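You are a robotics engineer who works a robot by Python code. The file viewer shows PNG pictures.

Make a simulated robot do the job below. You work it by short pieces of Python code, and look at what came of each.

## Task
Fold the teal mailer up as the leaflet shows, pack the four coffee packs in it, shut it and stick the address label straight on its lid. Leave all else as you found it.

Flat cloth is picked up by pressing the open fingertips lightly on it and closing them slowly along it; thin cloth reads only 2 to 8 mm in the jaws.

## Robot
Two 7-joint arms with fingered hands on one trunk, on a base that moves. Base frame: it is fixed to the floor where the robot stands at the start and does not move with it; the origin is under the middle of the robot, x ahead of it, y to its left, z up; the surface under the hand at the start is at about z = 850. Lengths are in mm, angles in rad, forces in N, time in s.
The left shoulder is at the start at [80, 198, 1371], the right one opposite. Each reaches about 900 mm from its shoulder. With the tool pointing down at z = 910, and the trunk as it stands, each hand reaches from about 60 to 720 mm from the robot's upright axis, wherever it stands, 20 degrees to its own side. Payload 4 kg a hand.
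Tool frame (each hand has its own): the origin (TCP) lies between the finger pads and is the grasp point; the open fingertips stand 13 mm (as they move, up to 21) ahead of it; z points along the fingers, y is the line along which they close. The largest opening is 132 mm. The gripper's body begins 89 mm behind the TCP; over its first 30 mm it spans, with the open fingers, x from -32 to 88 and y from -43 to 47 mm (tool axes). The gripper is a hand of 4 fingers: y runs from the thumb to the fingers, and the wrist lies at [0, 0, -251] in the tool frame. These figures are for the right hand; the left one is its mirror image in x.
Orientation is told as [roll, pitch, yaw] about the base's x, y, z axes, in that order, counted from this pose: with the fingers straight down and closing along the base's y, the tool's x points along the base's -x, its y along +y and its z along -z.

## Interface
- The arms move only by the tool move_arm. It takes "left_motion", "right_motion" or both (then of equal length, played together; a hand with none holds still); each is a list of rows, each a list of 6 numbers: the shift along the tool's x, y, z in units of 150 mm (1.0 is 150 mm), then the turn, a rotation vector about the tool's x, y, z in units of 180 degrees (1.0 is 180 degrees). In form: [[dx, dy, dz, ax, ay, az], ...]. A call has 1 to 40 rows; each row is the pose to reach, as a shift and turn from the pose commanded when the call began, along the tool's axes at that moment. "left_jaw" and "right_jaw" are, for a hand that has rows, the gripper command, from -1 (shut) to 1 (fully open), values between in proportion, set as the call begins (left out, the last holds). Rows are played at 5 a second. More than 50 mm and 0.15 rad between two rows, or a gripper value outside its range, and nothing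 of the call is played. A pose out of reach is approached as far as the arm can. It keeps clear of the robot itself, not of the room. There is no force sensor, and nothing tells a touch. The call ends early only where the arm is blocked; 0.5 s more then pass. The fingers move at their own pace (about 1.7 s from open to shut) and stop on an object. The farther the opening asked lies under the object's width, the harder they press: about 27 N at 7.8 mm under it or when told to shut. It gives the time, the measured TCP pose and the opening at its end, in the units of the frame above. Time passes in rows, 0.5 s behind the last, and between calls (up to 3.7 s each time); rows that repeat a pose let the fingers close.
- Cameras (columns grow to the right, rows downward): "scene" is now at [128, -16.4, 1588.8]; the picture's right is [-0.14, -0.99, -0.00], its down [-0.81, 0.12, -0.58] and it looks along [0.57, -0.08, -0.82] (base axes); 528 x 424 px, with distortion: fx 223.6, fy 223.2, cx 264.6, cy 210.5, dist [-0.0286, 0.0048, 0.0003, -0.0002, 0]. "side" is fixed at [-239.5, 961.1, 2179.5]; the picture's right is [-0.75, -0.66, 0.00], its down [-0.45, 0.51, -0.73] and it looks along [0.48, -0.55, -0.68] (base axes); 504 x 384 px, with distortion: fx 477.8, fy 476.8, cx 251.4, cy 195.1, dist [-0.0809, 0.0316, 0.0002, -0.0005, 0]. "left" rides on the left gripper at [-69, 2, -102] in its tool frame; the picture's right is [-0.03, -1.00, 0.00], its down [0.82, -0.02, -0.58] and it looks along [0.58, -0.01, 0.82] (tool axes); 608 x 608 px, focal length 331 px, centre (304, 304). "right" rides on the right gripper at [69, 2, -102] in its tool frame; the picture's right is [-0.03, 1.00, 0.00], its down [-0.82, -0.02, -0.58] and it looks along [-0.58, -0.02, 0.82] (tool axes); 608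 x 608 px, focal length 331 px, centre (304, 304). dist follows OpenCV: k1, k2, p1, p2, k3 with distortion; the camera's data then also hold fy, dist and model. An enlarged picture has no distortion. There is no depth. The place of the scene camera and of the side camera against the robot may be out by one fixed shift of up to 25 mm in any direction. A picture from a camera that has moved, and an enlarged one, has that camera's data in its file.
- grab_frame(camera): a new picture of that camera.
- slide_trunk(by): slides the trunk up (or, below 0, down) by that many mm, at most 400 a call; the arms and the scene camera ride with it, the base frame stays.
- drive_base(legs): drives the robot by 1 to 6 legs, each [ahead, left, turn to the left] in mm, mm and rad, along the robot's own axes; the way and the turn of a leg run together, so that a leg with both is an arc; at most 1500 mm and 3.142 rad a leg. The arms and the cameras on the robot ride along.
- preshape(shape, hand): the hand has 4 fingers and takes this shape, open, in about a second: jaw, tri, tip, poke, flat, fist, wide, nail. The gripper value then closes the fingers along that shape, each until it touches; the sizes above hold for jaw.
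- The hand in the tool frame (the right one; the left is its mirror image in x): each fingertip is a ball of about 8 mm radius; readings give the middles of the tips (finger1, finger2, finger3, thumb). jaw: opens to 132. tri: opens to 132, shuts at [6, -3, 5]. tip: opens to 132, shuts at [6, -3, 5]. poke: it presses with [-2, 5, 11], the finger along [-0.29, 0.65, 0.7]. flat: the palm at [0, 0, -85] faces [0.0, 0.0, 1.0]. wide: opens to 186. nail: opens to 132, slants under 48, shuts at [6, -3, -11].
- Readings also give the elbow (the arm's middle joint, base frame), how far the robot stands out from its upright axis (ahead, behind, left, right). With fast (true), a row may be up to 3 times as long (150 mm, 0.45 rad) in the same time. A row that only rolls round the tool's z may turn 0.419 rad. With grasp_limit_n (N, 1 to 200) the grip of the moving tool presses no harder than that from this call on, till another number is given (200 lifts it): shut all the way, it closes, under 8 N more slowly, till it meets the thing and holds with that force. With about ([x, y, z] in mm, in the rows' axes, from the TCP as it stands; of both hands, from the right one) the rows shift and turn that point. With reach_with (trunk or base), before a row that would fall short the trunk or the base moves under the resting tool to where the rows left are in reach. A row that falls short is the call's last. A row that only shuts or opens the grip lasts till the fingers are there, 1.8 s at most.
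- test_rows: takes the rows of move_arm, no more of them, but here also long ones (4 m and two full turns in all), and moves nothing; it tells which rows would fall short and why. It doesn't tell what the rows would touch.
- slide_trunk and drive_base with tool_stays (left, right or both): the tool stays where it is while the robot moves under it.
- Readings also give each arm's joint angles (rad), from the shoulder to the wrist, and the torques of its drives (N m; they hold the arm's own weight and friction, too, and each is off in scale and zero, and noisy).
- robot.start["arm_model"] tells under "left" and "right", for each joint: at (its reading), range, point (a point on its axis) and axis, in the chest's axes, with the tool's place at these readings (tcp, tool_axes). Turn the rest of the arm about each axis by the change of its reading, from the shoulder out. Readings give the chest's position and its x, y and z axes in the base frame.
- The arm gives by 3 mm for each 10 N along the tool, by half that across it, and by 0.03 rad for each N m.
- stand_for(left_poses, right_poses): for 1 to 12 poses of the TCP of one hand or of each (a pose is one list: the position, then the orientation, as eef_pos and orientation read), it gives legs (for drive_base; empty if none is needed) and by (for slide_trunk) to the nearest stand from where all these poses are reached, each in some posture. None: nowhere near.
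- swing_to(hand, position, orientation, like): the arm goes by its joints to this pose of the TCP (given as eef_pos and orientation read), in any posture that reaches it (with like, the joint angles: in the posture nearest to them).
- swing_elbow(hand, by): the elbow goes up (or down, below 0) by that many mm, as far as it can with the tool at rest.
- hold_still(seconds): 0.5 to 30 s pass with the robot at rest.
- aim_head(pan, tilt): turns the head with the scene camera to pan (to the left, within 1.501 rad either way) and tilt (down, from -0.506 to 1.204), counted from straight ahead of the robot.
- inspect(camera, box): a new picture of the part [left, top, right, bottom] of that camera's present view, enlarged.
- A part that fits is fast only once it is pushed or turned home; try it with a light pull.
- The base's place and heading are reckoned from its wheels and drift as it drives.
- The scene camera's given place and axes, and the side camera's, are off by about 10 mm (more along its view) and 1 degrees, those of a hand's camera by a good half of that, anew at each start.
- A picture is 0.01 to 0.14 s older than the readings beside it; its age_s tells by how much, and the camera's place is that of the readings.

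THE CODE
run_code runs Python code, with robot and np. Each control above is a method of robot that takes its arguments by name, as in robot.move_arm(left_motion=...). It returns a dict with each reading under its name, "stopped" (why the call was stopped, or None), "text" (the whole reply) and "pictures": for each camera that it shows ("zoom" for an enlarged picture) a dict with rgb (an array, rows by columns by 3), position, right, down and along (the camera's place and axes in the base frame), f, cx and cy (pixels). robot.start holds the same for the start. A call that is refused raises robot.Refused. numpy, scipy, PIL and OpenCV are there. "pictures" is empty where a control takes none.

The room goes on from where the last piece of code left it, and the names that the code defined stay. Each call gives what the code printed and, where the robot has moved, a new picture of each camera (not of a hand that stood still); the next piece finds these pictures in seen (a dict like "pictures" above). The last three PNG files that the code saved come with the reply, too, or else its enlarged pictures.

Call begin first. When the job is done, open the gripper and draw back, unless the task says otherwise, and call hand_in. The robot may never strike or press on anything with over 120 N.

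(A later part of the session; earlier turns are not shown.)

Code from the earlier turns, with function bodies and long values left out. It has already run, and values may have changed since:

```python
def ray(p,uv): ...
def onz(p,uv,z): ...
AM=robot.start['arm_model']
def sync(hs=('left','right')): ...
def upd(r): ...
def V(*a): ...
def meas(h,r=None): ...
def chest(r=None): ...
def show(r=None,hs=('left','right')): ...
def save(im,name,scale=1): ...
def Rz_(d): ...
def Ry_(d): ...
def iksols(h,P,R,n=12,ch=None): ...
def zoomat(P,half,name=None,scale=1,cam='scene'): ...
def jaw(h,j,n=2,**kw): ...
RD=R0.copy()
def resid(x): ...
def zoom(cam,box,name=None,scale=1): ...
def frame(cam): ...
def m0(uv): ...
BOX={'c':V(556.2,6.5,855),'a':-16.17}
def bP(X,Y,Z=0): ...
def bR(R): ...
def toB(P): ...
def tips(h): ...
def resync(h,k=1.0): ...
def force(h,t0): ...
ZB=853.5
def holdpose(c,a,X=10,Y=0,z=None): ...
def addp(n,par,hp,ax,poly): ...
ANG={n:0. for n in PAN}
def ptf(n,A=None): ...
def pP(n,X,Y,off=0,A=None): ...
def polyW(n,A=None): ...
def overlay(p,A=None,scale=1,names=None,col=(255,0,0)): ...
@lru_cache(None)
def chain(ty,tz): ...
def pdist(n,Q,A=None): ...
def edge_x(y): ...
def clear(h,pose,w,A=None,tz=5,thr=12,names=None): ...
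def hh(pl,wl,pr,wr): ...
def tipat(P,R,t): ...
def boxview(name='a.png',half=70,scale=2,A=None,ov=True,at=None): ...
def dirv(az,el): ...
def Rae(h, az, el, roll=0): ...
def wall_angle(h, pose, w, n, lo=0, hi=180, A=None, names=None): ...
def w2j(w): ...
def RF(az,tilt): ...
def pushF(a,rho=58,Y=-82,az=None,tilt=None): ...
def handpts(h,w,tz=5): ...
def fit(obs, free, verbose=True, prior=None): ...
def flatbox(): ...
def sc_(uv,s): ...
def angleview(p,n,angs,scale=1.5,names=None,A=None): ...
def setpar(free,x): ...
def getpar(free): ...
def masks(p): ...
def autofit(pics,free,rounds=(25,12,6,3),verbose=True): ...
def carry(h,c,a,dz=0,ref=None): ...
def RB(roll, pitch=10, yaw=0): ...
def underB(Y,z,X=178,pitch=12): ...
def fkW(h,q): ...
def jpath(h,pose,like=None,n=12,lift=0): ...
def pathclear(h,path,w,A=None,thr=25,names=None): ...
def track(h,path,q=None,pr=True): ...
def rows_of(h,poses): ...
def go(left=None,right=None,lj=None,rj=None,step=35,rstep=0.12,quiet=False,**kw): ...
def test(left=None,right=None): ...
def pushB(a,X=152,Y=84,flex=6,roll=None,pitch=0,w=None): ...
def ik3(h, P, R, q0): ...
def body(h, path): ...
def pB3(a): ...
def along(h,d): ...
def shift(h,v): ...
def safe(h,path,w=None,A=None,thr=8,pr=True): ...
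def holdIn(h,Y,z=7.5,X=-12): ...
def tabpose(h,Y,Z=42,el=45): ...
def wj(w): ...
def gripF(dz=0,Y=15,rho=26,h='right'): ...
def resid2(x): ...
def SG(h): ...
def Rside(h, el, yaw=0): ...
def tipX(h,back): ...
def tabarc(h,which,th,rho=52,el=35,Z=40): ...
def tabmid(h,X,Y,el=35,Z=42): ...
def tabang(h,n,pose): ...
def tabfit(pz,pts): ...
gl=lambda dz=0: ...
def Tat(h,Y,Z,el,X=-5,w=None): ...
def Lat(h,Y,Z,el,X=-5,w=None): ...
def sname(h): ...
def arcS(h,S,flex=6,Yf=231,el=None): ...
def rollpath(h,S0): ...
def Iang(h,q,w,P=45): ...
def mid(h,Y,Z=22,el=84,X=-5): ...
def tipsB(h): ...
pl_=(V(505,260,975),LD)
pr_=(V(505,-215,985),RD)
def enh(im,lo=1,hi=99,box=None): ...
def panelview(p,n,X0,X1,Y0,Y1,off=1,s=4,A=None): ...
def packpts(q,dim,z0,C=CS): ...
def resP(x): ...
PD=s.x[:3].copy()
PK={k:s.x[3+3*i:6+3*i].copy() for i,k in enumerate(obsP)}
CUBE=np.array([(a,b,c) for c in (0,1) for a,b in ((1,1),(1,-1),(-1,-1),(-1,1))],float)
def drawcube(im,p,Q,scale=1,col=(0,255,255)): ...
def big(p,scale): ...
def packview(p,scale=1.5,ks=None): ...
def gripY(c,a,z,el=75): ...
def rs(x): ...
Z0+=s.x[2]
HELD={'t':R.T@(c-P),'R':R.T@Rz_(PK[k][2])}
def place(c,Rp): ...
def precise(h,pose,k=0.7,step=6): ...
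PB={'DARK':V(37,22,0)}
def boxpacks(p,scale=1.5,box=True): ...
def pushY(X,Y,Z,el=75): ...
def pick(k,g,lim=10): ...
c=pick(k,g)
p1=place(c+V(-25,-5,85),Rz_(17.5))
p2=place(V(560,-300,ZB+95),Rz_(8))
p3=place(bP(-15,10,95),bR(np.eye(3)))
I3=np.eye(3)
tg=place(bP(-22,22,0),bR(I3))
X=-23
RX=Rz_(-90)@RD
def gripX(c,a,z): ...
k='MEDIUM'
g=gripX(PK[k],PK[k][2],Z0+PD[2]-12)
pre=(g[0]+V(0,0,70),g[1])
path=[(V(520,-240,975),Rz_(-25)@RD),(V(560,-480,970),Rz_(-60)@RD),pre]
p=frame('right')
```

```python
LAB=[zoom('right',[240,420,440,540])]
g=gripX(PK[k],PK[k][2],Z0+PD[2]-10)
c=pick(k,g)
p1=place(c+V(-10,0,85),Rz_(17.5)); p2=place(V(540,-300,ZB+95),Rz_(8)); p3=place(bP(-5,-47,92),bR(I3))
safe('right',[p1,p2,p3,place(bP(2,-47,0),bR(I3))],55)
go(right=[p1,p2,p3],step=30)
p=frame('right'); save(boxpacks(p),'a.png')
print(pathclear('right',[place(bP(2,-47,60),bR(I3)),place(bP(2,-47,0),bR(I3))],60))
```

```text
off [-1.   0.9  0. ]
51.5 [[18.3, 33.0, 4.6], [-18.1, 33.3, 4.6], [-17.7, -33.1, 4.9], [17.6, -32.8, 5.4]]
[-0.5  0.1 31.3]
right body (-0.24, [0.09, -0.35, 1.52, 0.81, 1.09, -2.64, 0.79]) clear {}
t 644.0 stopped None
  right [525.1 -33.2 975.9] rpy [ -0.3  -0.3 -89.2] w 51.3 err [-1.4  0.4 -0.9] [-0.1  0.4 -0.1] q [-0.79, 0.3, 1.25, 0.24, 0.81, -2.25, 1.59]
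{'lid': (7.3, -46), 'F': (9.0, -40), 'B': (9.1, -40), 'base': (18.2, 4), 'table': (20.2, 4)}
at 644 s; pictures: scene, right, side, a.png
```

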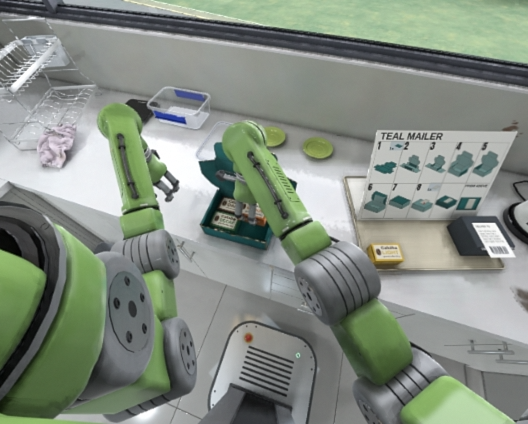

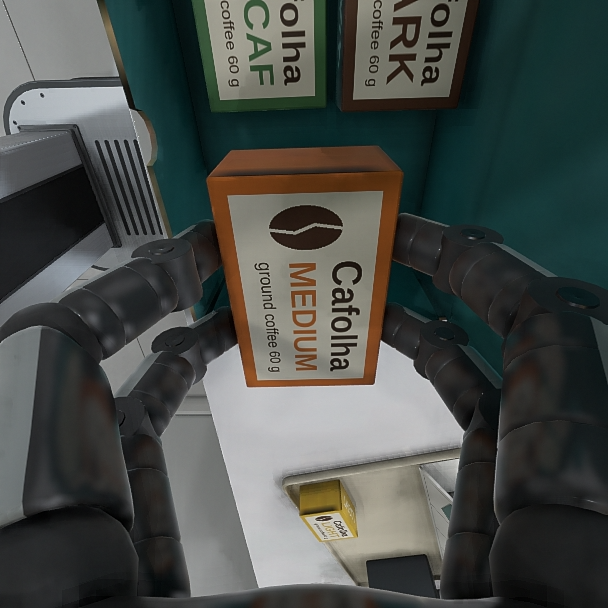

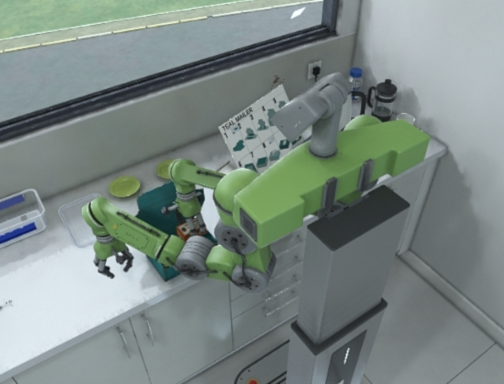

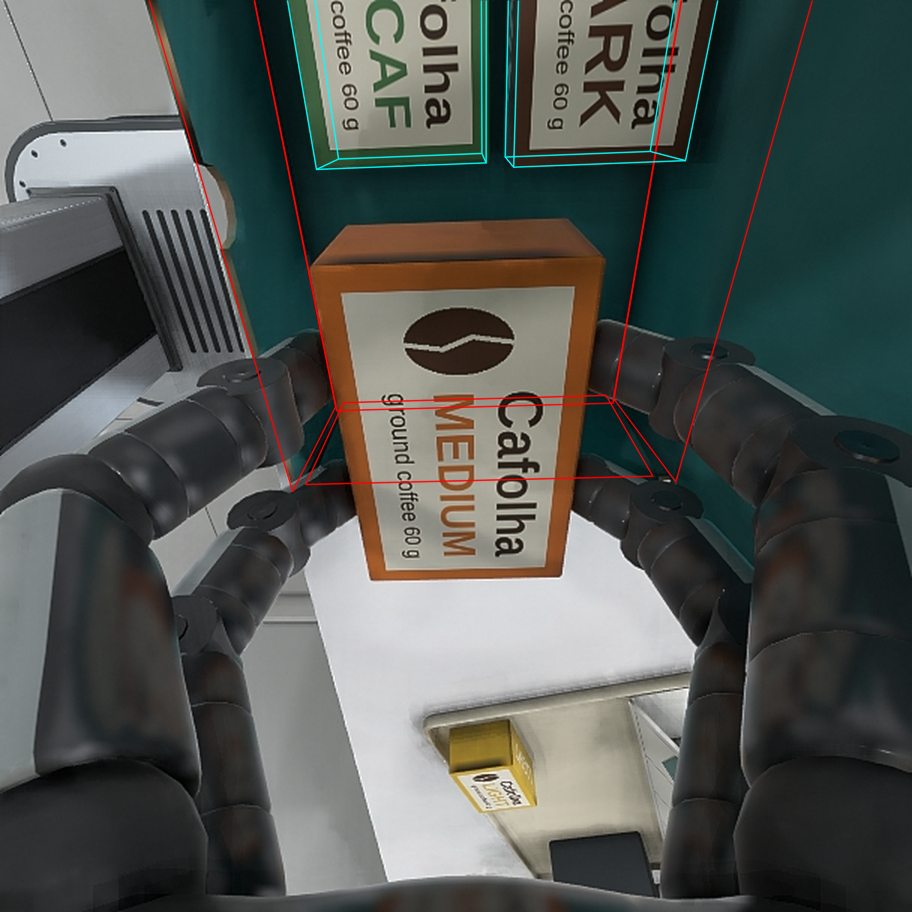

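```python
go(right=[place(bP(1,-46,70),bR(I3)),place(bP(1,-46,14),bR(I3))],step=14)
precise('right',place(bP(1,-46,0),bR(I3))); print(toB(meas('right')[0]+meas('right')[1]@HELD['t']))
r=jaw('right',w2j(61),n=4)
go(right=shift('right',V(0,0,30)),step=10,quiet=True)
go(right=tipat(bP(-5,-46,100),bR(RX),(0,0,5)),step=20)
PB['MEDIUM']=V(1,-46,0); del PK['MEDIUM']
p=frame('right'); save(boxpacks(p),'a.png')
def pushX(X,Y,Z): return tipat(bP(X,Y,Z),bR(RX),(0,74,5))
path=[pushX(-44,-46,100),pushX(-44,-46,22),pushX(6,-46,22)]
print(body('right',path),pathclear('right',path[1:],132),test(right=path))
```

```text
t 646.0 stopped None
  right [532.6 -32.1 898.7] rpy [ -0.   -0.4 -89.2] w 51.3 err [ 0.2  0.4 -0.1] [-0.1  0.1 -0.1] q [-0.78, 0.31, 1.04, 0.3, 0.67, -2.03, 1.45]
[  0.9 -47.7   1.1]
t 650.8 stopped None
  right [526.8 -35.8 957.5] rpy [  0.2  -0.3 -89.1] w 60.4 err [ 0.2 -2.5 -1. ] [-0.3 -0.2 -0.1] q [-0.78, 0.28, 1.24, 0.24, 0.76, -2.18, 1.54]
(-0.84, [-0.96, -0.16, 1.33, 0.53, 0.72, -2.1, 1.66]) {'F': (8.6, -56), 'B': (23.5, 4), 'lid': (7.5, -15), 'base': (14.0, 4), 'table': (16.0, 4)} True
at 651 s; pictures: scene, right, side, a.png
```

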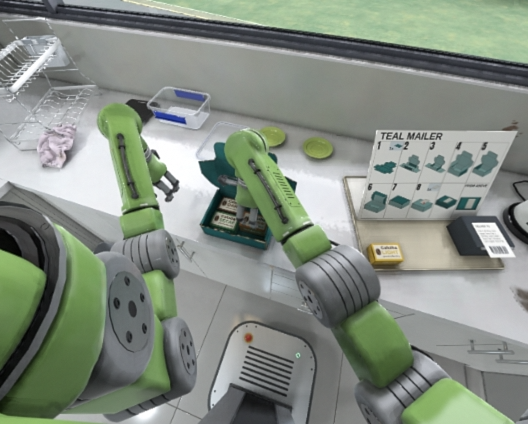

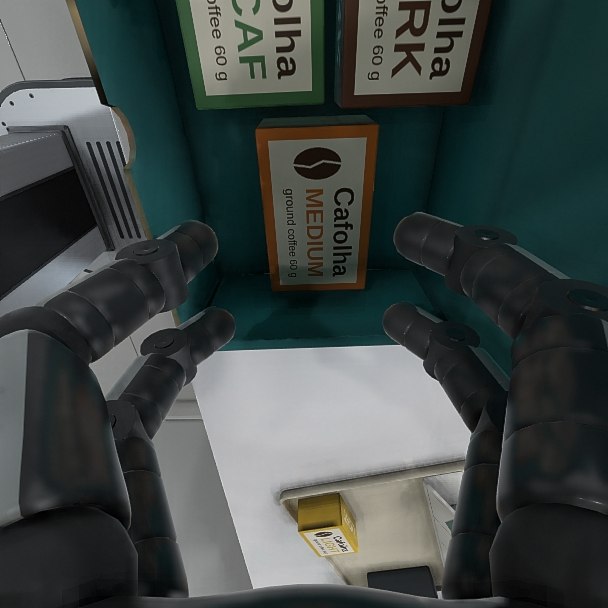

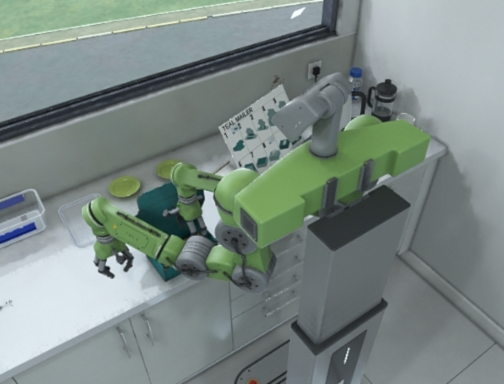

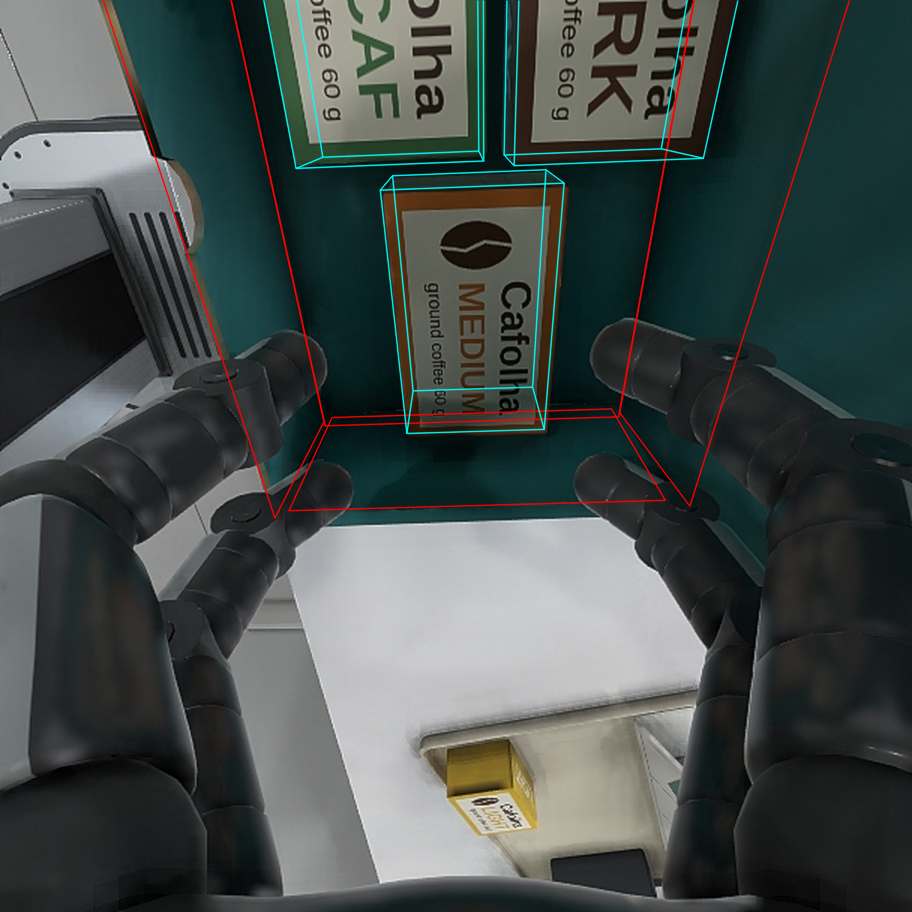

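```python
go(right=tipat(bP(-40,-47,100),bR(RX),(0,0,5)),quiet=True)
go(right=pushX(-42,-47,100),rj=1,step=12,quiet=True)
go(right=[pushX(-42,-47,50),pushX(-42,-47,22)],step=12); print(tipsB('right'))
go(right=pushX(-5,-47,22),step=4,quiet=True); precise('right',pushX(6.5,-47,22),step=3); print(tipsB('right'))
go(right=[pushX(-6,-47,24),pushX(-6,-47,100)],step=15,quiet=True)
go(right=tipat(bP(-25,-46,105),bR(RX),(0,0,5)),rj=w2j(72),step=12)
PB['MEDIUM']=V(42,-47,0)
p=frame('right'); save(boxpacks(p),'a.png')
```

```text
t 656.2 stopped None
  right [416.2 -38.  879.3] rpy [  0.1  -0.4 -89. ] w 131.9 err [ 0.6 -1.8 -1.2] [-0.4 -0.1 -0. ] q [-0.96, -0.16, 1.45, 0.36, 0.66, -2.02, 1.62]
[[ -41.4  -30.6   21.2]
 [ -41.5  -67.2   21.1]
 [-189.8  -67.4   20.7]
 [-189.2  -30.2   20.3]]
[[   7.3  -27.8   21.1]
 [   7.3  -65.1   21.8]
 [-141.   -65.4   21.4]
 [-140.5  -28.2   21. ]]
t 664.2 stopped None
  right [508.7 -34.1 963.8] rpy [  0.1  -0.4 -89. ] w 71.6 err [ 2.1 -0.5  0.3] [-0.4 -0.1 -0. ] q [-0.81, 0.22, 1.35, 0.17, 0.75, -2.17, 1.56]
at 664 s; pictures: scene, right, side, a.png
```

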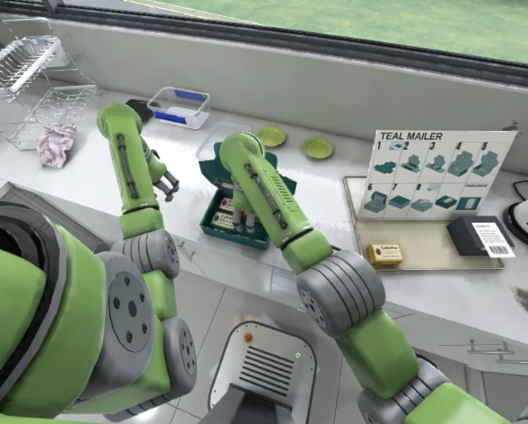

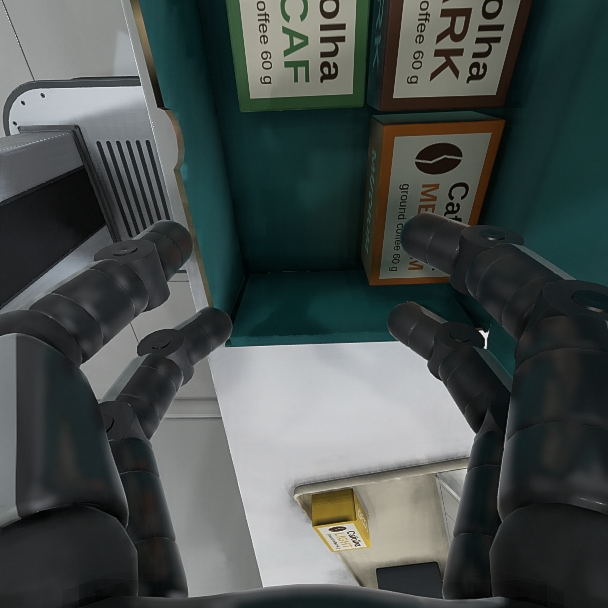

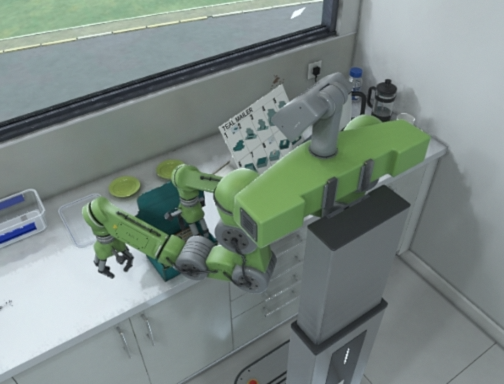

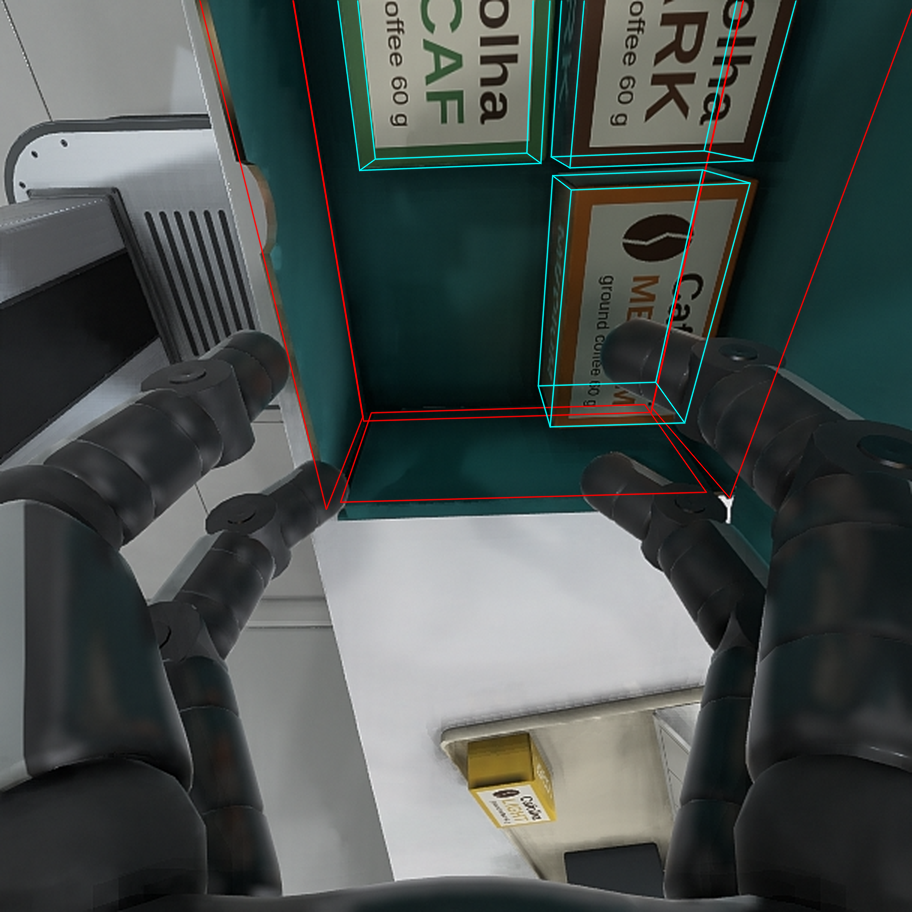

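```python
PB['MEDIUM']=V(43,-47,0)
def packclear(pose,w):
    H=handpts('right',w); Q=toB(pose[0]+H[:,:3]@pose[1].T); out={}
    for k,q in PB.items():
        d=np.abs((Q-V(q[0],q[1],PD[2]/2))@Rz_(q[2]))-PD/2
        out[k]=round(float((np.linalg.norm(np.maximum(d,0),axis=1)-H[:,3]).min()),1)
    return out
def lastpose(X,Z,t,dep=6):
    # X,Z of the pack's centre; t: wrist leans back
    Rp=Ry_(t); tipc=V(X,-46,Z)+Rp@V(0,0,PD[2]/2-dep)
    return tipat(bP(*tipc),bR(Rp@RX),(0,0,5)),(CUBE*[PD[0]/2,PD[1]/2,PD[2]]-V(0,0,PD[2]/2))@Rp.T+V(X,-46,Z)
for t in (0,4,8,12,16):
    for Z in np.arange(26,60,1):
        done=False
        for X in np.arange(-12,-24,-0.5):
            po,Q=lastpose(X,Z,t)
            Qb=Q[Q[:,0]>0]; # back face at the neighbour's top
            lo,hi=Qb[Qb[:,2].argmin()],Qb[Qb[:,2].argmax()]; xb=np.interp(36.3,[lo[2],hi[2]],[lo[0],hi[0]])
            if xb>15.5-2.5: continue
            c=clear('right',po,58,thr=30); pc=packclear(po,53)
            if c.get('F',30)>1 and pc['MEDIUM']>1 and c.get('lid',30)>2:
                print(t,'X',X,'Z',Z,'low edge',Q[:,2].min().round(1),'drop',Z-18.1,c,pc['MEDIUM']); done=True
            break
        if done: break
```

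```text
Traceback (most recent call last):
  File "code124", line 21, in <module>
    if c.get('F',30)>1 and pc['MEDIUM']>1 and c.get('lid',30)>2:
       ^^^^^^^^^^^^^^^
TypeError: '>' not supported between instances of 'tuple' and 'int'
at 664 s; pictures: none, as the robot has not moved
```

```python
for t in (0,4,8,12,16):
    for Z in np.arange(26,60,1):
        done=False
        for X in np.arange(-12,-24,-0.5):
            po,Q=lastpose(X,Z,t)
            Qb=Q[Q[:,0]>0]
            lo,hi=Qb[Qb[:,2].argmin()],Qb[Qb[:,2].argmax()]; xb=np.interp(36.3,[lo[2],hi[2]],[lo[0],hi[0]])
            if xb>15.5-2.5: continue
            c={a:b[0] for a,b in clear('right',po,58,thr=30).items()}; pc=packclear(po,53)
            if c.get('F',30)>1 and pc['MEDIUM']>1 and c.get('lid',30)>2:
                print(t,'X',X,'Z',Z,'low edge',Q[:,2].min().round(1),'drop',Z-18.1,c,pc['MEDIUM']); done=True
            break
        if done: break
```

```text
0 X -15.0 Z 48 low edge 29.9 drop 29.9 {'F': 1.7, 'lid': 25.8, 'PR': 27.9, 'IR': 27.9} 15.9
4 X -14.5 Z 39 low edge 19.0 drop 20.9 {'F': 1.2, 'B': 27.2, 'lid': 20.6, 'PR': 26.8, 'IR': 26.8} 4.5
8 X -14.5 Z 39 low edge 17.2 drop 20.9 {'F': 4.5, 'B': 23.4, 'lid': 16.4, 'PR': 26.7, 'IR': 26.7} 2.0
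12 X -14.5 Z 41 low edge 17.5 drop 22.9 {'F': 9.3, 'B': 19.9, 'lid': 12.6, 'T': 14.5, 'DR': 28.6, 'PR': 26.5, 'IR': 26.5} 1.5
16 X -13.5 Z 44 low edge 19.0 drop 25.9 {'F': 15.8, 'B': 16.0, 'lid': 8.2, 'T': -2.4, 'DR': 26.0, 'PR': 26.5, 'IR': 26.5} 2.0
at 664 s; pictures: none, as the robot has not moved
```

```python
k='LIGHT'; g=gripX(PK[k],PK[k][2],Z0+PD[2]-6)
pre=(g[0]+V(0,0,70),g[1])
path=[(V(515,-200,975),Rz_(5)@RX),pre]
safe('right',path+[g],70)
go(right=path,rj=w2j(72))
p=frame('right'); save(packview(p),'b.png')
LAB.append(zoom('right',[240,440,400,540]))
```

```text
right body (-0.18, [0.14, -0.4, 1.39, 0.81, 0.82, -2.26, 0.37]) clear {}
t 667.9 stopped None
  right [ 551.  -460.2  957.3] rpy [ -0.1  -0.1 -72.8] w 72.3 err [-1.5 -1.4 -3.8] [-0.1  0.  -0.3] q [0.14, -0.41, 1.54, 0.82, 1.01, -2.53, 0.58]
at 668 s; pictures: scene, right, side, b.png
```

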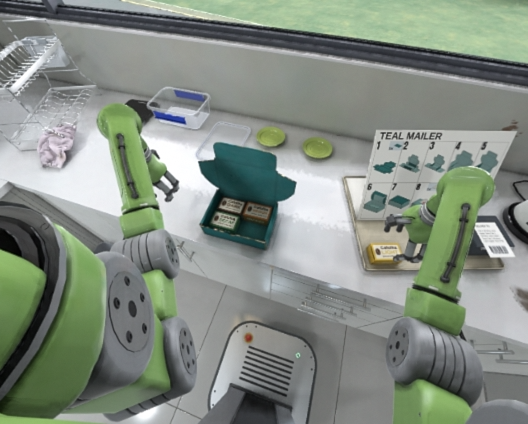

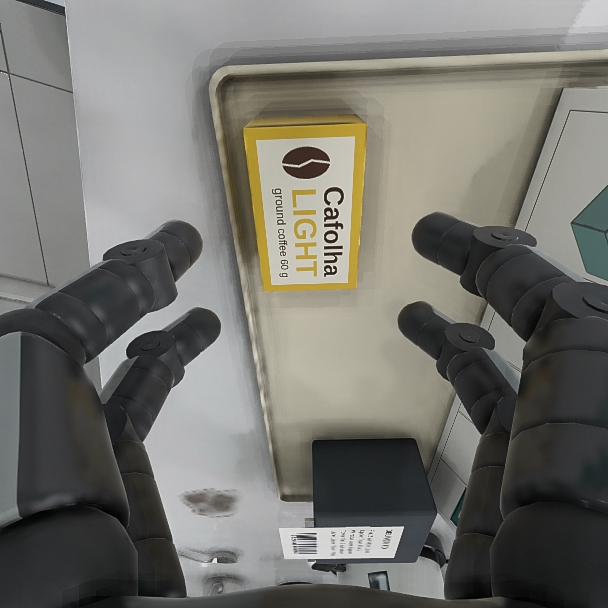

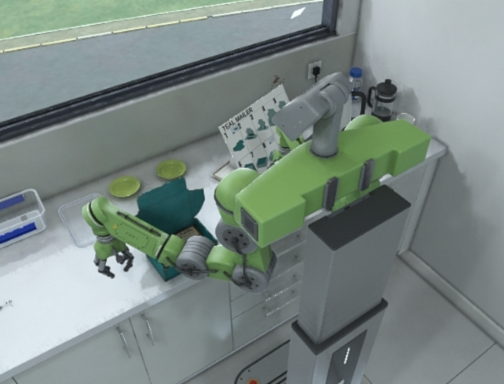

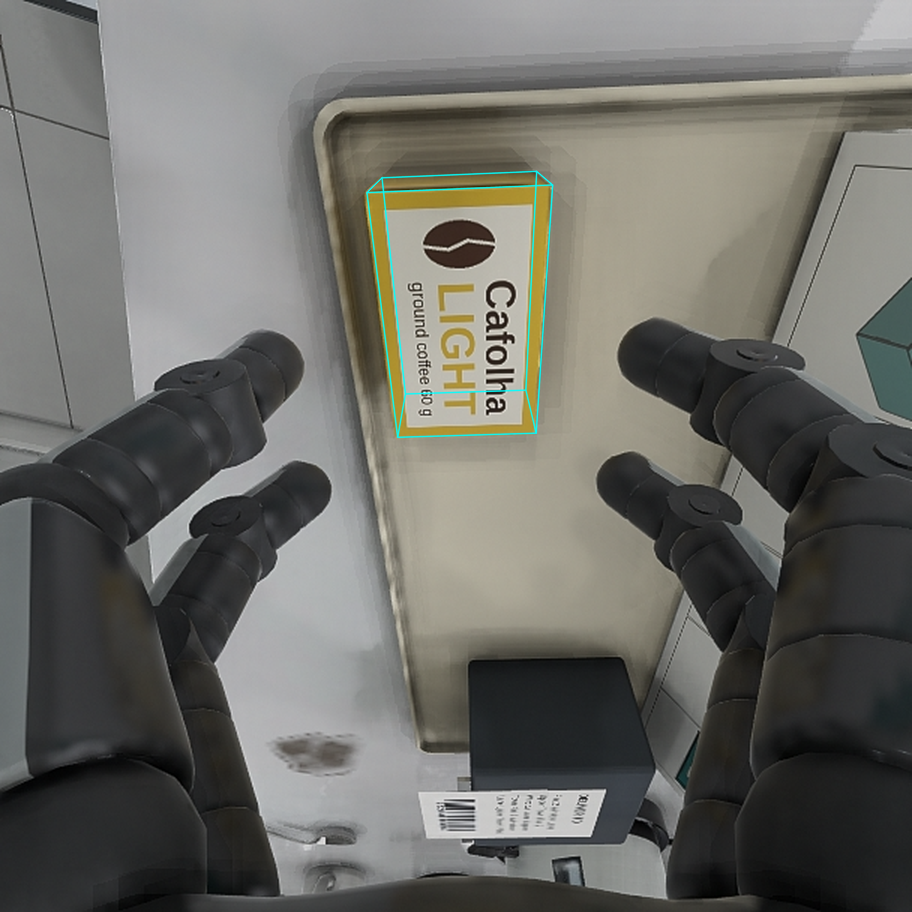

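```python
c=pick(k,g)
def placeC(X,Y,Z,t):
    Rp=bR(Ry_(t)); return place(bP(X,Y,Z)-Rp@V(0,0,PD[2]/2),Rp)
p1=place(c+V(-10,0,85),Rz_(17.5)); p2=place(V(535,-280,ZB+95),Rz_(8)); p3=placeC(-20,-46,110,0)
fin=placeC(-15.5,-46,38.5,8)
safe('right',[p1,p2,p3,placeC(-15.5,-46,70,7),fin],55)
print(clear('right',fin,58,thr=20),packclear(fin,53))
go(right=[p1,p2,p3],step=30,quiet=True)
go(right=[placeC(-16,-46,75,6),placeC(-16,-46,58,8)],step=10)
p=frame('right'); im=boxpacks(p); P,R=meas('right'); Rp=R@HELD['R']
drawcube(im,p,(CUBE*[PD[0]/2,PD[1]/2,PD[2]])@Rp.T+P+R@HELD['t'],1.5,(255,0,255)); save(im,'a.png')
```

```text
off [-0.5 -0.4  1.7]
50.8 [[18.4, 32.3, 4.8], [-17.9, 33.0, 4.9], [-18.4, -33.0, 5.1], [17.7, -32.3, 5.3]]
[ 0.3  0.  36.7]
right body (-0.17, [0.14, -0.41, 1.52, 0.9, 1.16, -2.71, 0.72]) clear {'F': (4.8, -10)}
{'F': (4.2, -10), 'lid': (17.1, -46)} {'DARK': 24.8, 'DECAF': 29.6, 'MEDIUM': 2.8}
t 679.4 stopped None
  right [520.4 -35.7 929.7] rpy [ -8.   -0.2 -89.3] w 51.0 err [ 2.2 -2.  -0.2] [-0. -0. -0.] q [-0.75, 0.4, 1.06, 0.19, 0.87, -2.2, 1.52]
at 679 s; pictures: scene, right, side, a.png
```

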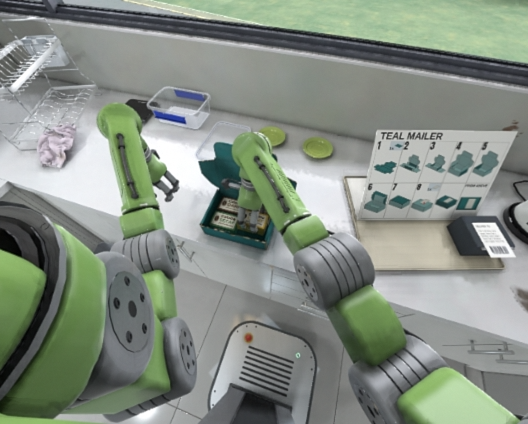

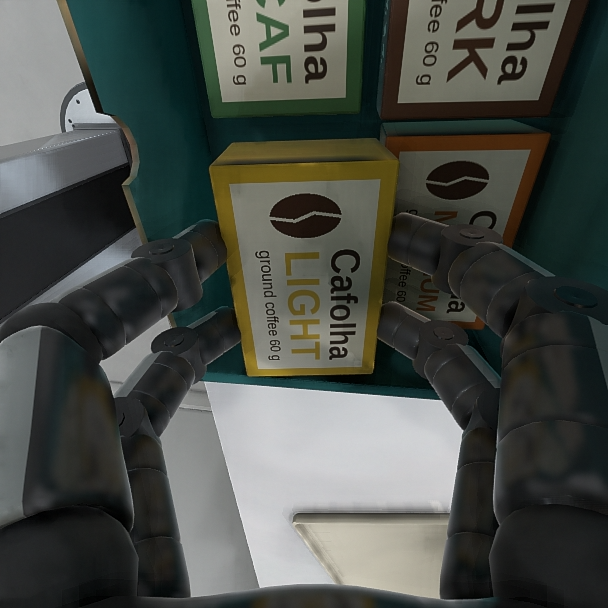

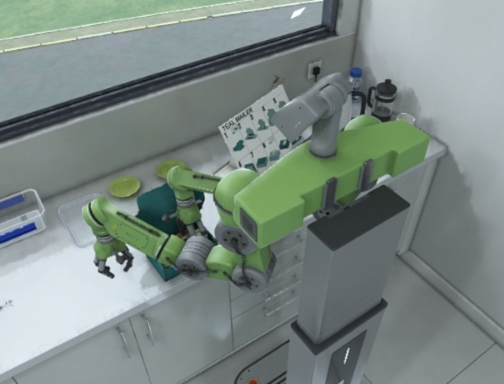

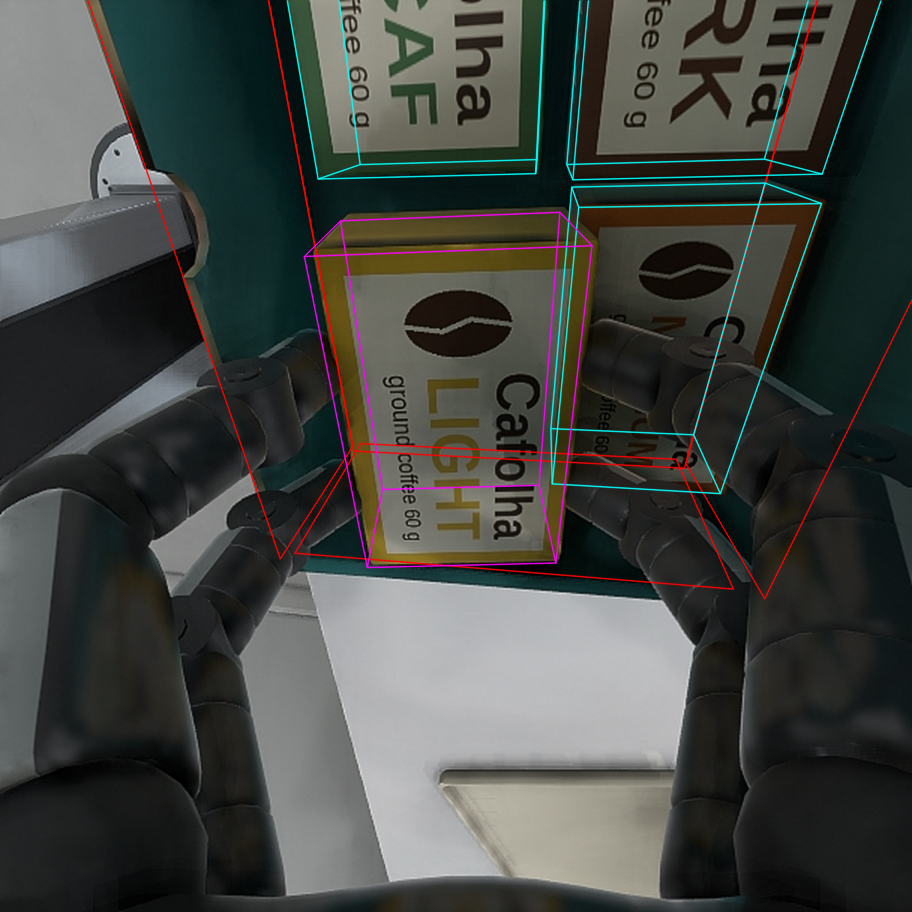

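```python
def heldB():
    P,R=meas('right'); return np.round(toB(P+R@HELD['t']+(R@HELD['R'])@V(0,0,PD[2]/2)),1)
precise('right',placeC(-17,-45.5,48,8),0.9,4); print(heldB())
precise('right',placeC(-17,-45.5,37.5,8),0.9,4); print(heldB(),tipsB('right'))
r=jaw('right',w2j(60),n=5,grasp_limit_n=5); print(r['right_grip_width'])
go(right=along('right',-30),step=8,quiet=True)
go(right=tipat(bP(-20,-30,115),bR(RX),(0,0,5)),step=15)
PB['LIGHT']=V(-17,-45.5,0); PK.clear()
p=frame('right'); save(boxpacks(p),'a.png')
```

```text
[-17.7 -44.3  46.9]
[-17.4 -45.4  37.7] [[ 16.6 -27.4  46.8]
 [ 17.1 -63.7  46.7]
 [-48.3 -63.9  55.7]
 [-47.5 -27.8  55.3]]
59.6
t 685.1 stopped None
  right [512.8 -19.3 970.1] rpy [ -0.2  -0.2 -89.1] w 60.0 err [ 1.5 -1.8 -3.4] [-0.2  0.2 -0.1] q [-0.82, 0.31, 1.24, 0.22, 0.79, -2.22, 1.6]
at 685 s; pictures: scene, right, side, a.png
```

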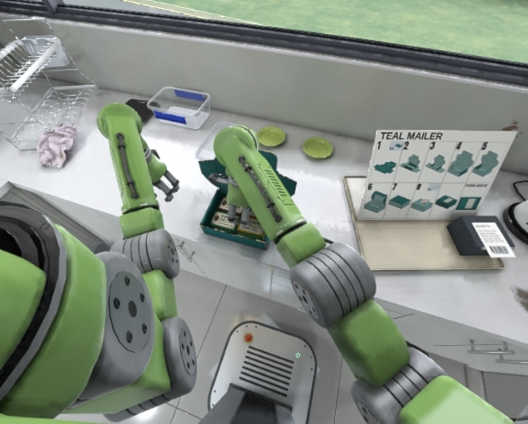

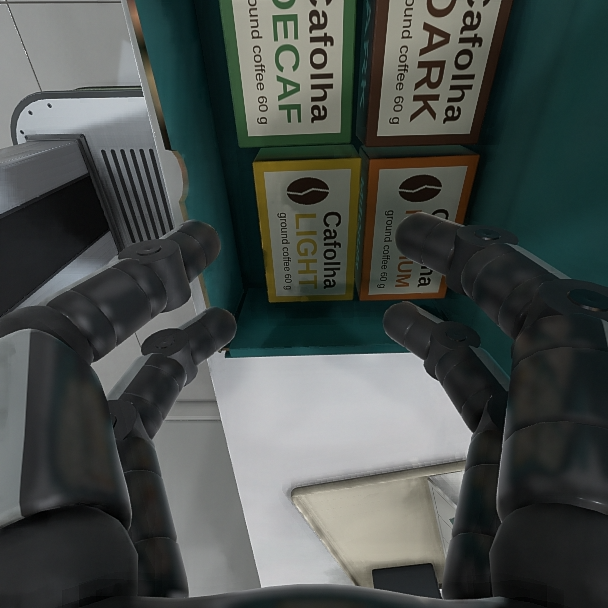

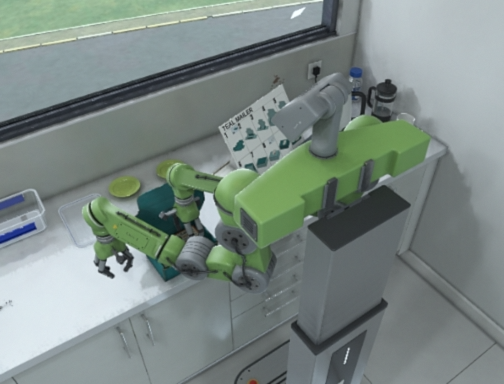

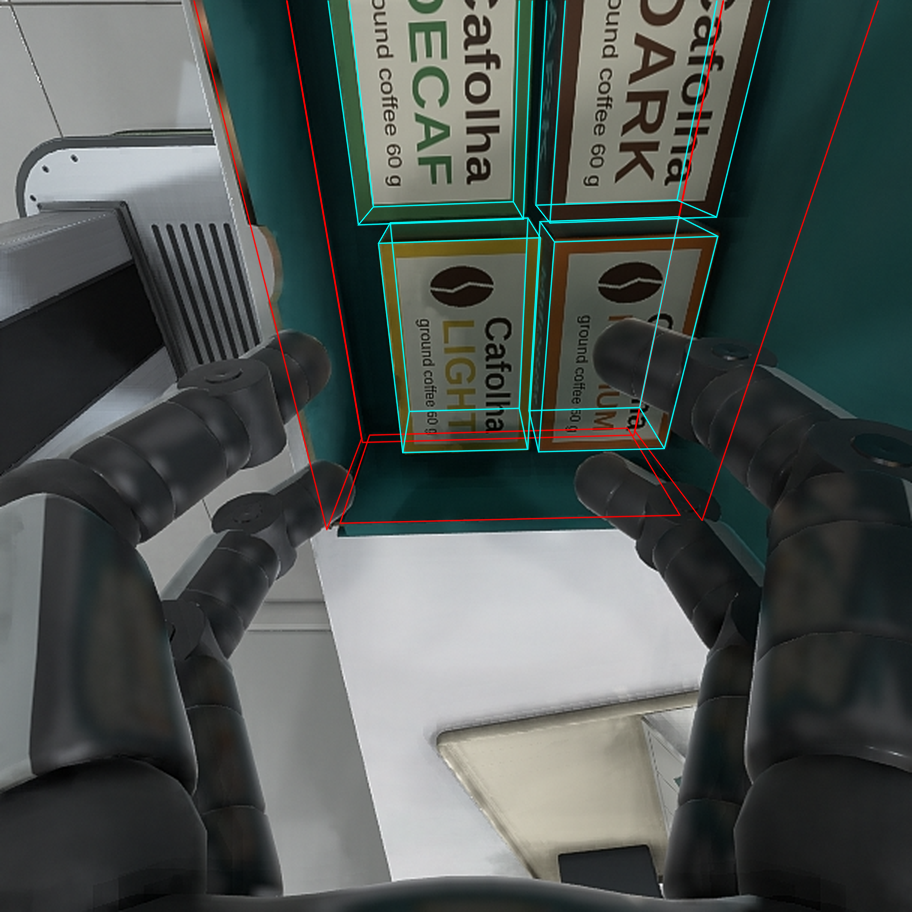

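```python
path=[(V(500,-120,980),Rz_(-60)@RD),(V(505,-215,985),RD)]
safe('right',path,60); go(right=path,rj=w2j(36),grasp_limit_n=200,quiet=True)
r=upd(robot.drive_base(legs=[[-22,220,0]],tool_stays='both')); show(r); print(chest()[0]); sync()
r=upd(robot.aim_head(pan=0,tilt=1.0))
p=zoomat(bP(0,0,80),85); pr=frame('right'); pl=frame('left')
autofit([p,pr,pl],['x','y','a','B','lid'],rounds=(12,6,3))
save(overlay(p,scale=1.6),'a.png'); save(overlay(pr),'b.png'); save(overlay(pl),'c.png')
```

```text
right body (-0.65, [-0.49, -0.35, 1.47, 0.93, 1.27, -2.83, 0.19]) clear {}
t 693.5 stopped None
  left [502.  256.2 976.7] rpy [ -0.1   0.3 179.9] w 31.0 err [0.6 4.2 1.1] [ 0.1 -0.   0. ] q [0.12, -0.57, 1.68, 0.87, 1.07, -2.6, -0.63]
  right [ 506.8 -214.9  983.9] rpy [ 0.1 -0.1  0. ] w 35.7 err [ 1.8  0.1 -1.1] [ 0.1 -0.1  0. ] q [0.09, -0.51, 1.61, 0.94, 1.2, -2.75, -0.46]
[  53.    13.  1322.5]
{'x': 530.6, 'y': 15.3, 'a': 1.4, 'B': 83.8, 'lid': 2.8} n 341 med 0.79
at 695 s; pictures: scene, right, left, side, a.png, b.png, c.png
```

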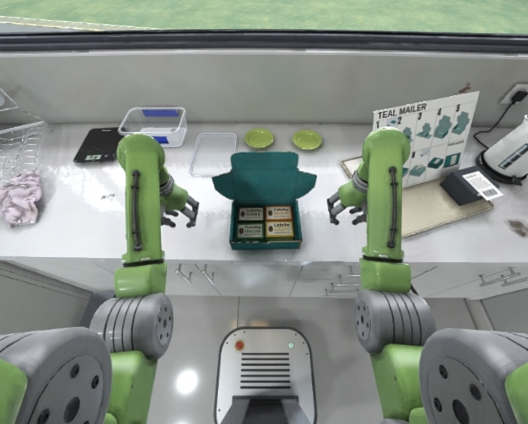

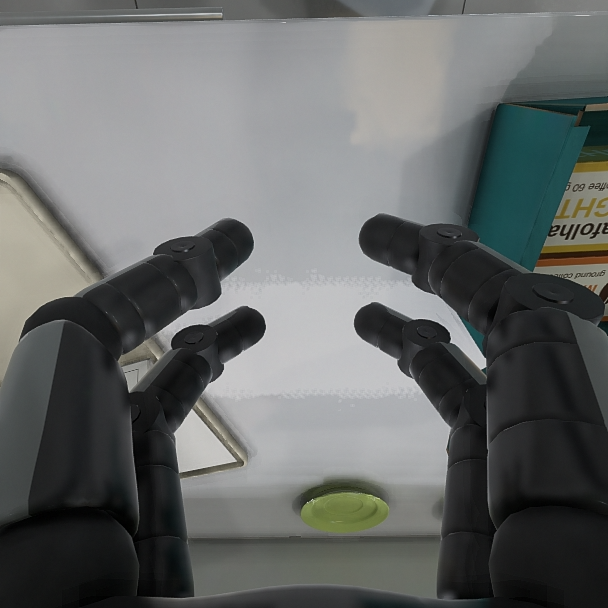

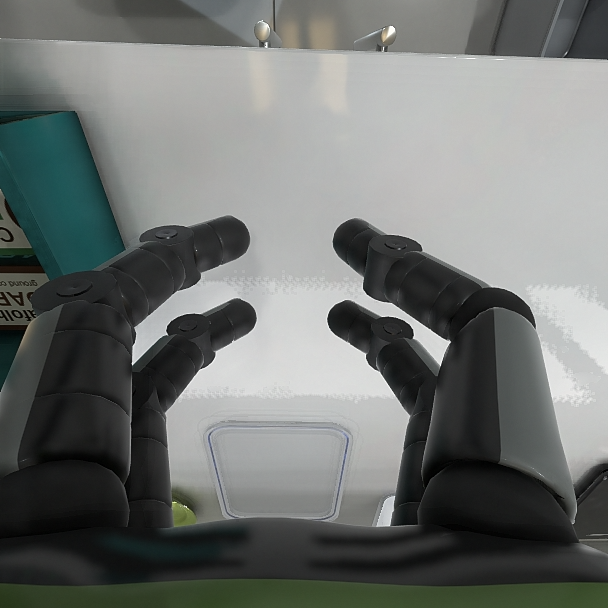

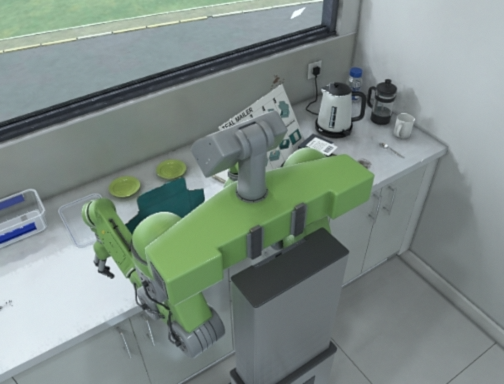

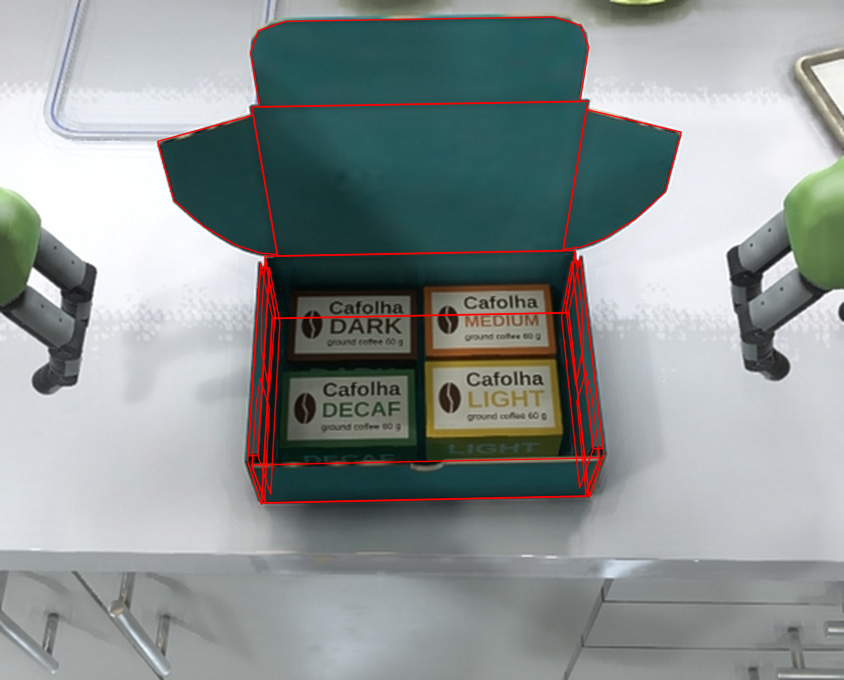

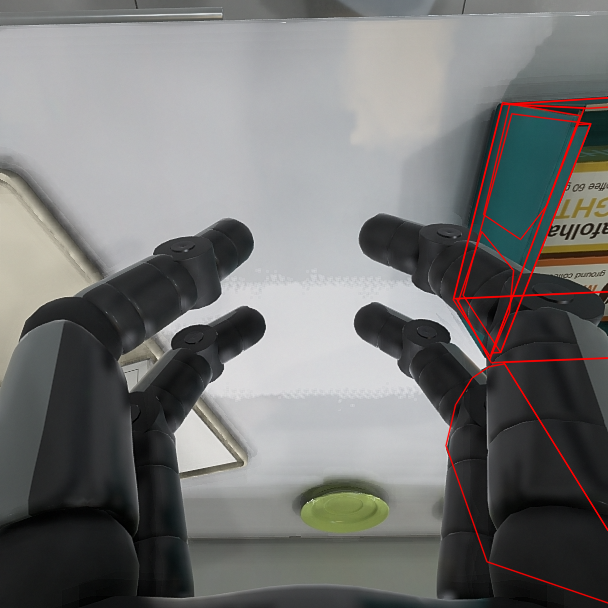

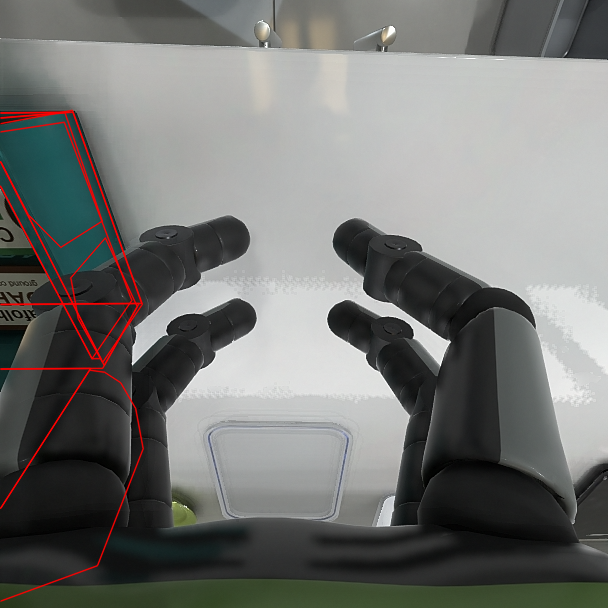

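```python
def Rtau(h,tau,el=0):
    # tool z points inward along Y, the camera along the direction tau (0 back, 90 up, 180 front); el: turn about the closing axis, wrist toward the camera side
    R=bR(Ry_(180-tau)@Rz_(-BOX['a'])@Rside(h,0))
    return R@Ry_((-1 if h=='right' else 1)*el)
def tau(A=None):
    A={**ANG,**(A or {})}; return A['B']+A['lid']+A['T']
def gripT(h,A=None,Y=76,s=33,el=0,out=0):
    return tipat(pP('T',277.5+s,SG(h)*(Y+out),0,A),Rtau(h,tau(A),el),(0,0,5))
print(AM['right']['range'])
for h in ('right','left'):
    for T in (0,45,97):
        for el in (0,15):
            g=gripT(h,{'T':T},el=el); print(h,T,el,np.round(toB(g[0])),np.round(toB(g[0]+g[1]@V(0,0,-251))),iksols(h,*g,n=6))
```

```text
[[-1.8675, 1.8675], [-1.15192, 2.16421], [-0.45379, 1.65806], [0.03491, 2.56563], [-2.86234, 2.86234], [-2.86234, 2.86234], [-3.00197, 3.00197]]
right 0 0 [ 88. -81. 238.] [  88. -332.  238.] [[0.27, 0.25, 1.07, 0.17, 2.43, -2.36, 0.85]]
right 0 15 [ 88. -81. 239.] [  92. -323.  304.] [[0.25, 0.22, 1.21, 0.21, 2.21, -2.37, 0.95]]
right 45 0 [ 65. -81. 230.] [  65. -332.  230.] [[0.28, 0.12, 1.22, 0.12, 2.44, -2.38, 0.05]]
right 45 15 [ 64. -81. 230.] [  20. -323.  279.] [[0.29, -0.2, 1.5, 0.33, 2.12, -2.12, 0.03], [0.29, 0.24, 0.28, 1.49, -2.48, 2.22, 2.03]]
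right 97 0 [ 54. -81. 203.] [  54. -332.  203.] [[0.29, 0.07, 1.14, 0.23, 2.44, -2.39, -0.86], [0.29, 0.38, 0.1, 1.27, -2.41, 2.39, 0.8]]
right 97 15 [ 52. -81. 203.] [ -13. -323.  199.] [[0.32, -0.29, 1.23, 0.61, 2.26, -2.02, -0.98], [0.32, 0.1, 0.26, 1.46, -2.2, 2.01, 1.1]]
left 0 0 [ 88.  81. 238.] [ 88. 332. 238.] [[0.27, 0.16, 1.15, 0.19, 2.39, -2.3, 0.83]]
left 0 15 [ 88.  81. 239.] [ 92. 323. 304.] [[0.25, 0.14, 1.29, 0.22, 2.17, -2.32, 0.93]]
left 45 0 [ 65.  81. 230.] [ 65. 332. 230.] [[0.28, 0.04, 1.31, 0.11, 2.39, -2.32, 0.01]]
left 45 15 [ 64.  81. 230.] [ 20. 323. 279.] [[0.29, -0.27, 1.48, 0.47, 2.09, -2.08, 0.05], [0.29, 0.2, 0.28, 1.56, -2.46, 2.17, 2.09]]
left 97 0 [ 54.  81. 203.] [ 54. 332. 203.] [[0.29, -0.02, 1.19, 0.3, 2.4, -2.33, -0.88], [0.29, 0.32, 0.14, 1.32, -2.37, 2.32, 0.87]]
left 97 15 [ 52.  81. 203.] [-13. 323. 199.] [[0.31, -0.35, 1.25, 0.68, 2.22, -1.96, -0.99], [0.31, 0.05, 0.28, 1.51, -2.18, 1.95, 1.14]]
at 695 s; pictures: none, as the robot has not moved
```

```python
pz=zoom('scene',[350,85,440,200],'a.png',1.5)
ps=frame('scene')
d=ray(ps,(373,111))[0]; o=np.array(ps['position']); n=Rz_(17.4)@V(0,1,0); f0=V(664,-371,855)
LTOP=o+d*((f0-o)@n)/(d@n); print(LTOP)
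```

```text
[ 816.2 -323.3 1111.4]
at 695 s; pictures: a.png
```

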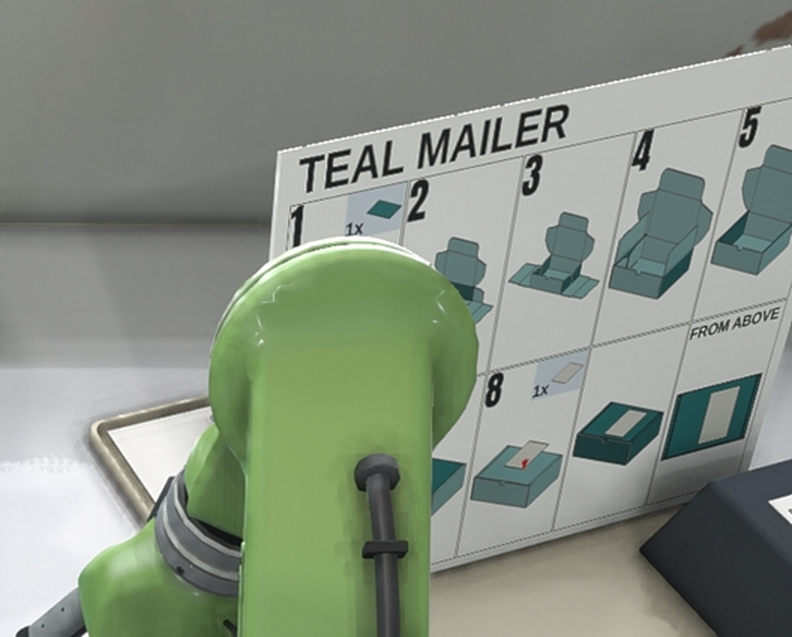

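```python
def dname(h): return 'DL' if h=='left' else 'DR'
def backtip(h,R,w=132):
    # the fingertip pair on the far (back) side
    s=1 if (R@V(0,1,0))@(bR(I3)@V(1,0,0))>0 else -1
    return (0,s*(w/2+8),5)
def pushD(h,phi,r=42,gap=0,out=0,Xf=224,A=None):
    R=Rtau(h,ANG['B']+ANG['lid']); n=dname(h)
    P=pP(n,Xf,SG(h)*(96.5+r),-9-gap,{**(A or {}),n:phi})+bR(I3)@V(0,SG(h)*out,0)
    return tipat(P,R,backtip(h,R))
gr=gripT('right',out=95); gl_=pushD('left',0,gap=12,out=55)
pr_=jpath('right',gr,n=12); pl_=jpath('left',gl_,n=12)
safe('right',pr_,50,thr=40); safe('left',pl_,132,thr=40)
print([np.round(q[0]+q[1]@V(0,0,-251)) for q in pr_[::3]])
go(left=pl_,right=pr_,lj=1,rj=w2j(44))
pr=frame('right'); pl=frame('left'); p=zoomat(bP(30,0,120),95)
save(overlay(pr,scale=1.5),'b.png'); save(overlay(pl,scale=1.5),'c.png')
```

```text
Traceback (most recent call last):
  File "code132", line 11, in <module>
    pr_=jpath('right',gr,n=12); pl_=jpath('left',gl_,n=12)
                                    ~~~~~^^^^^^^^^^^^^^^^^
  File "code42", line 6, in jpath
    assert e<3e-3,('no ik',e,q1)
           ^^^^^^
AssertionError: ('no ik', np.float64(0.009142413310364425), array([ 0.5,  0.2,  1. ,  0.1,  2.7, -2.8,  1. ]))
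at 695 s; pictures: none, as the robot has not moved
```

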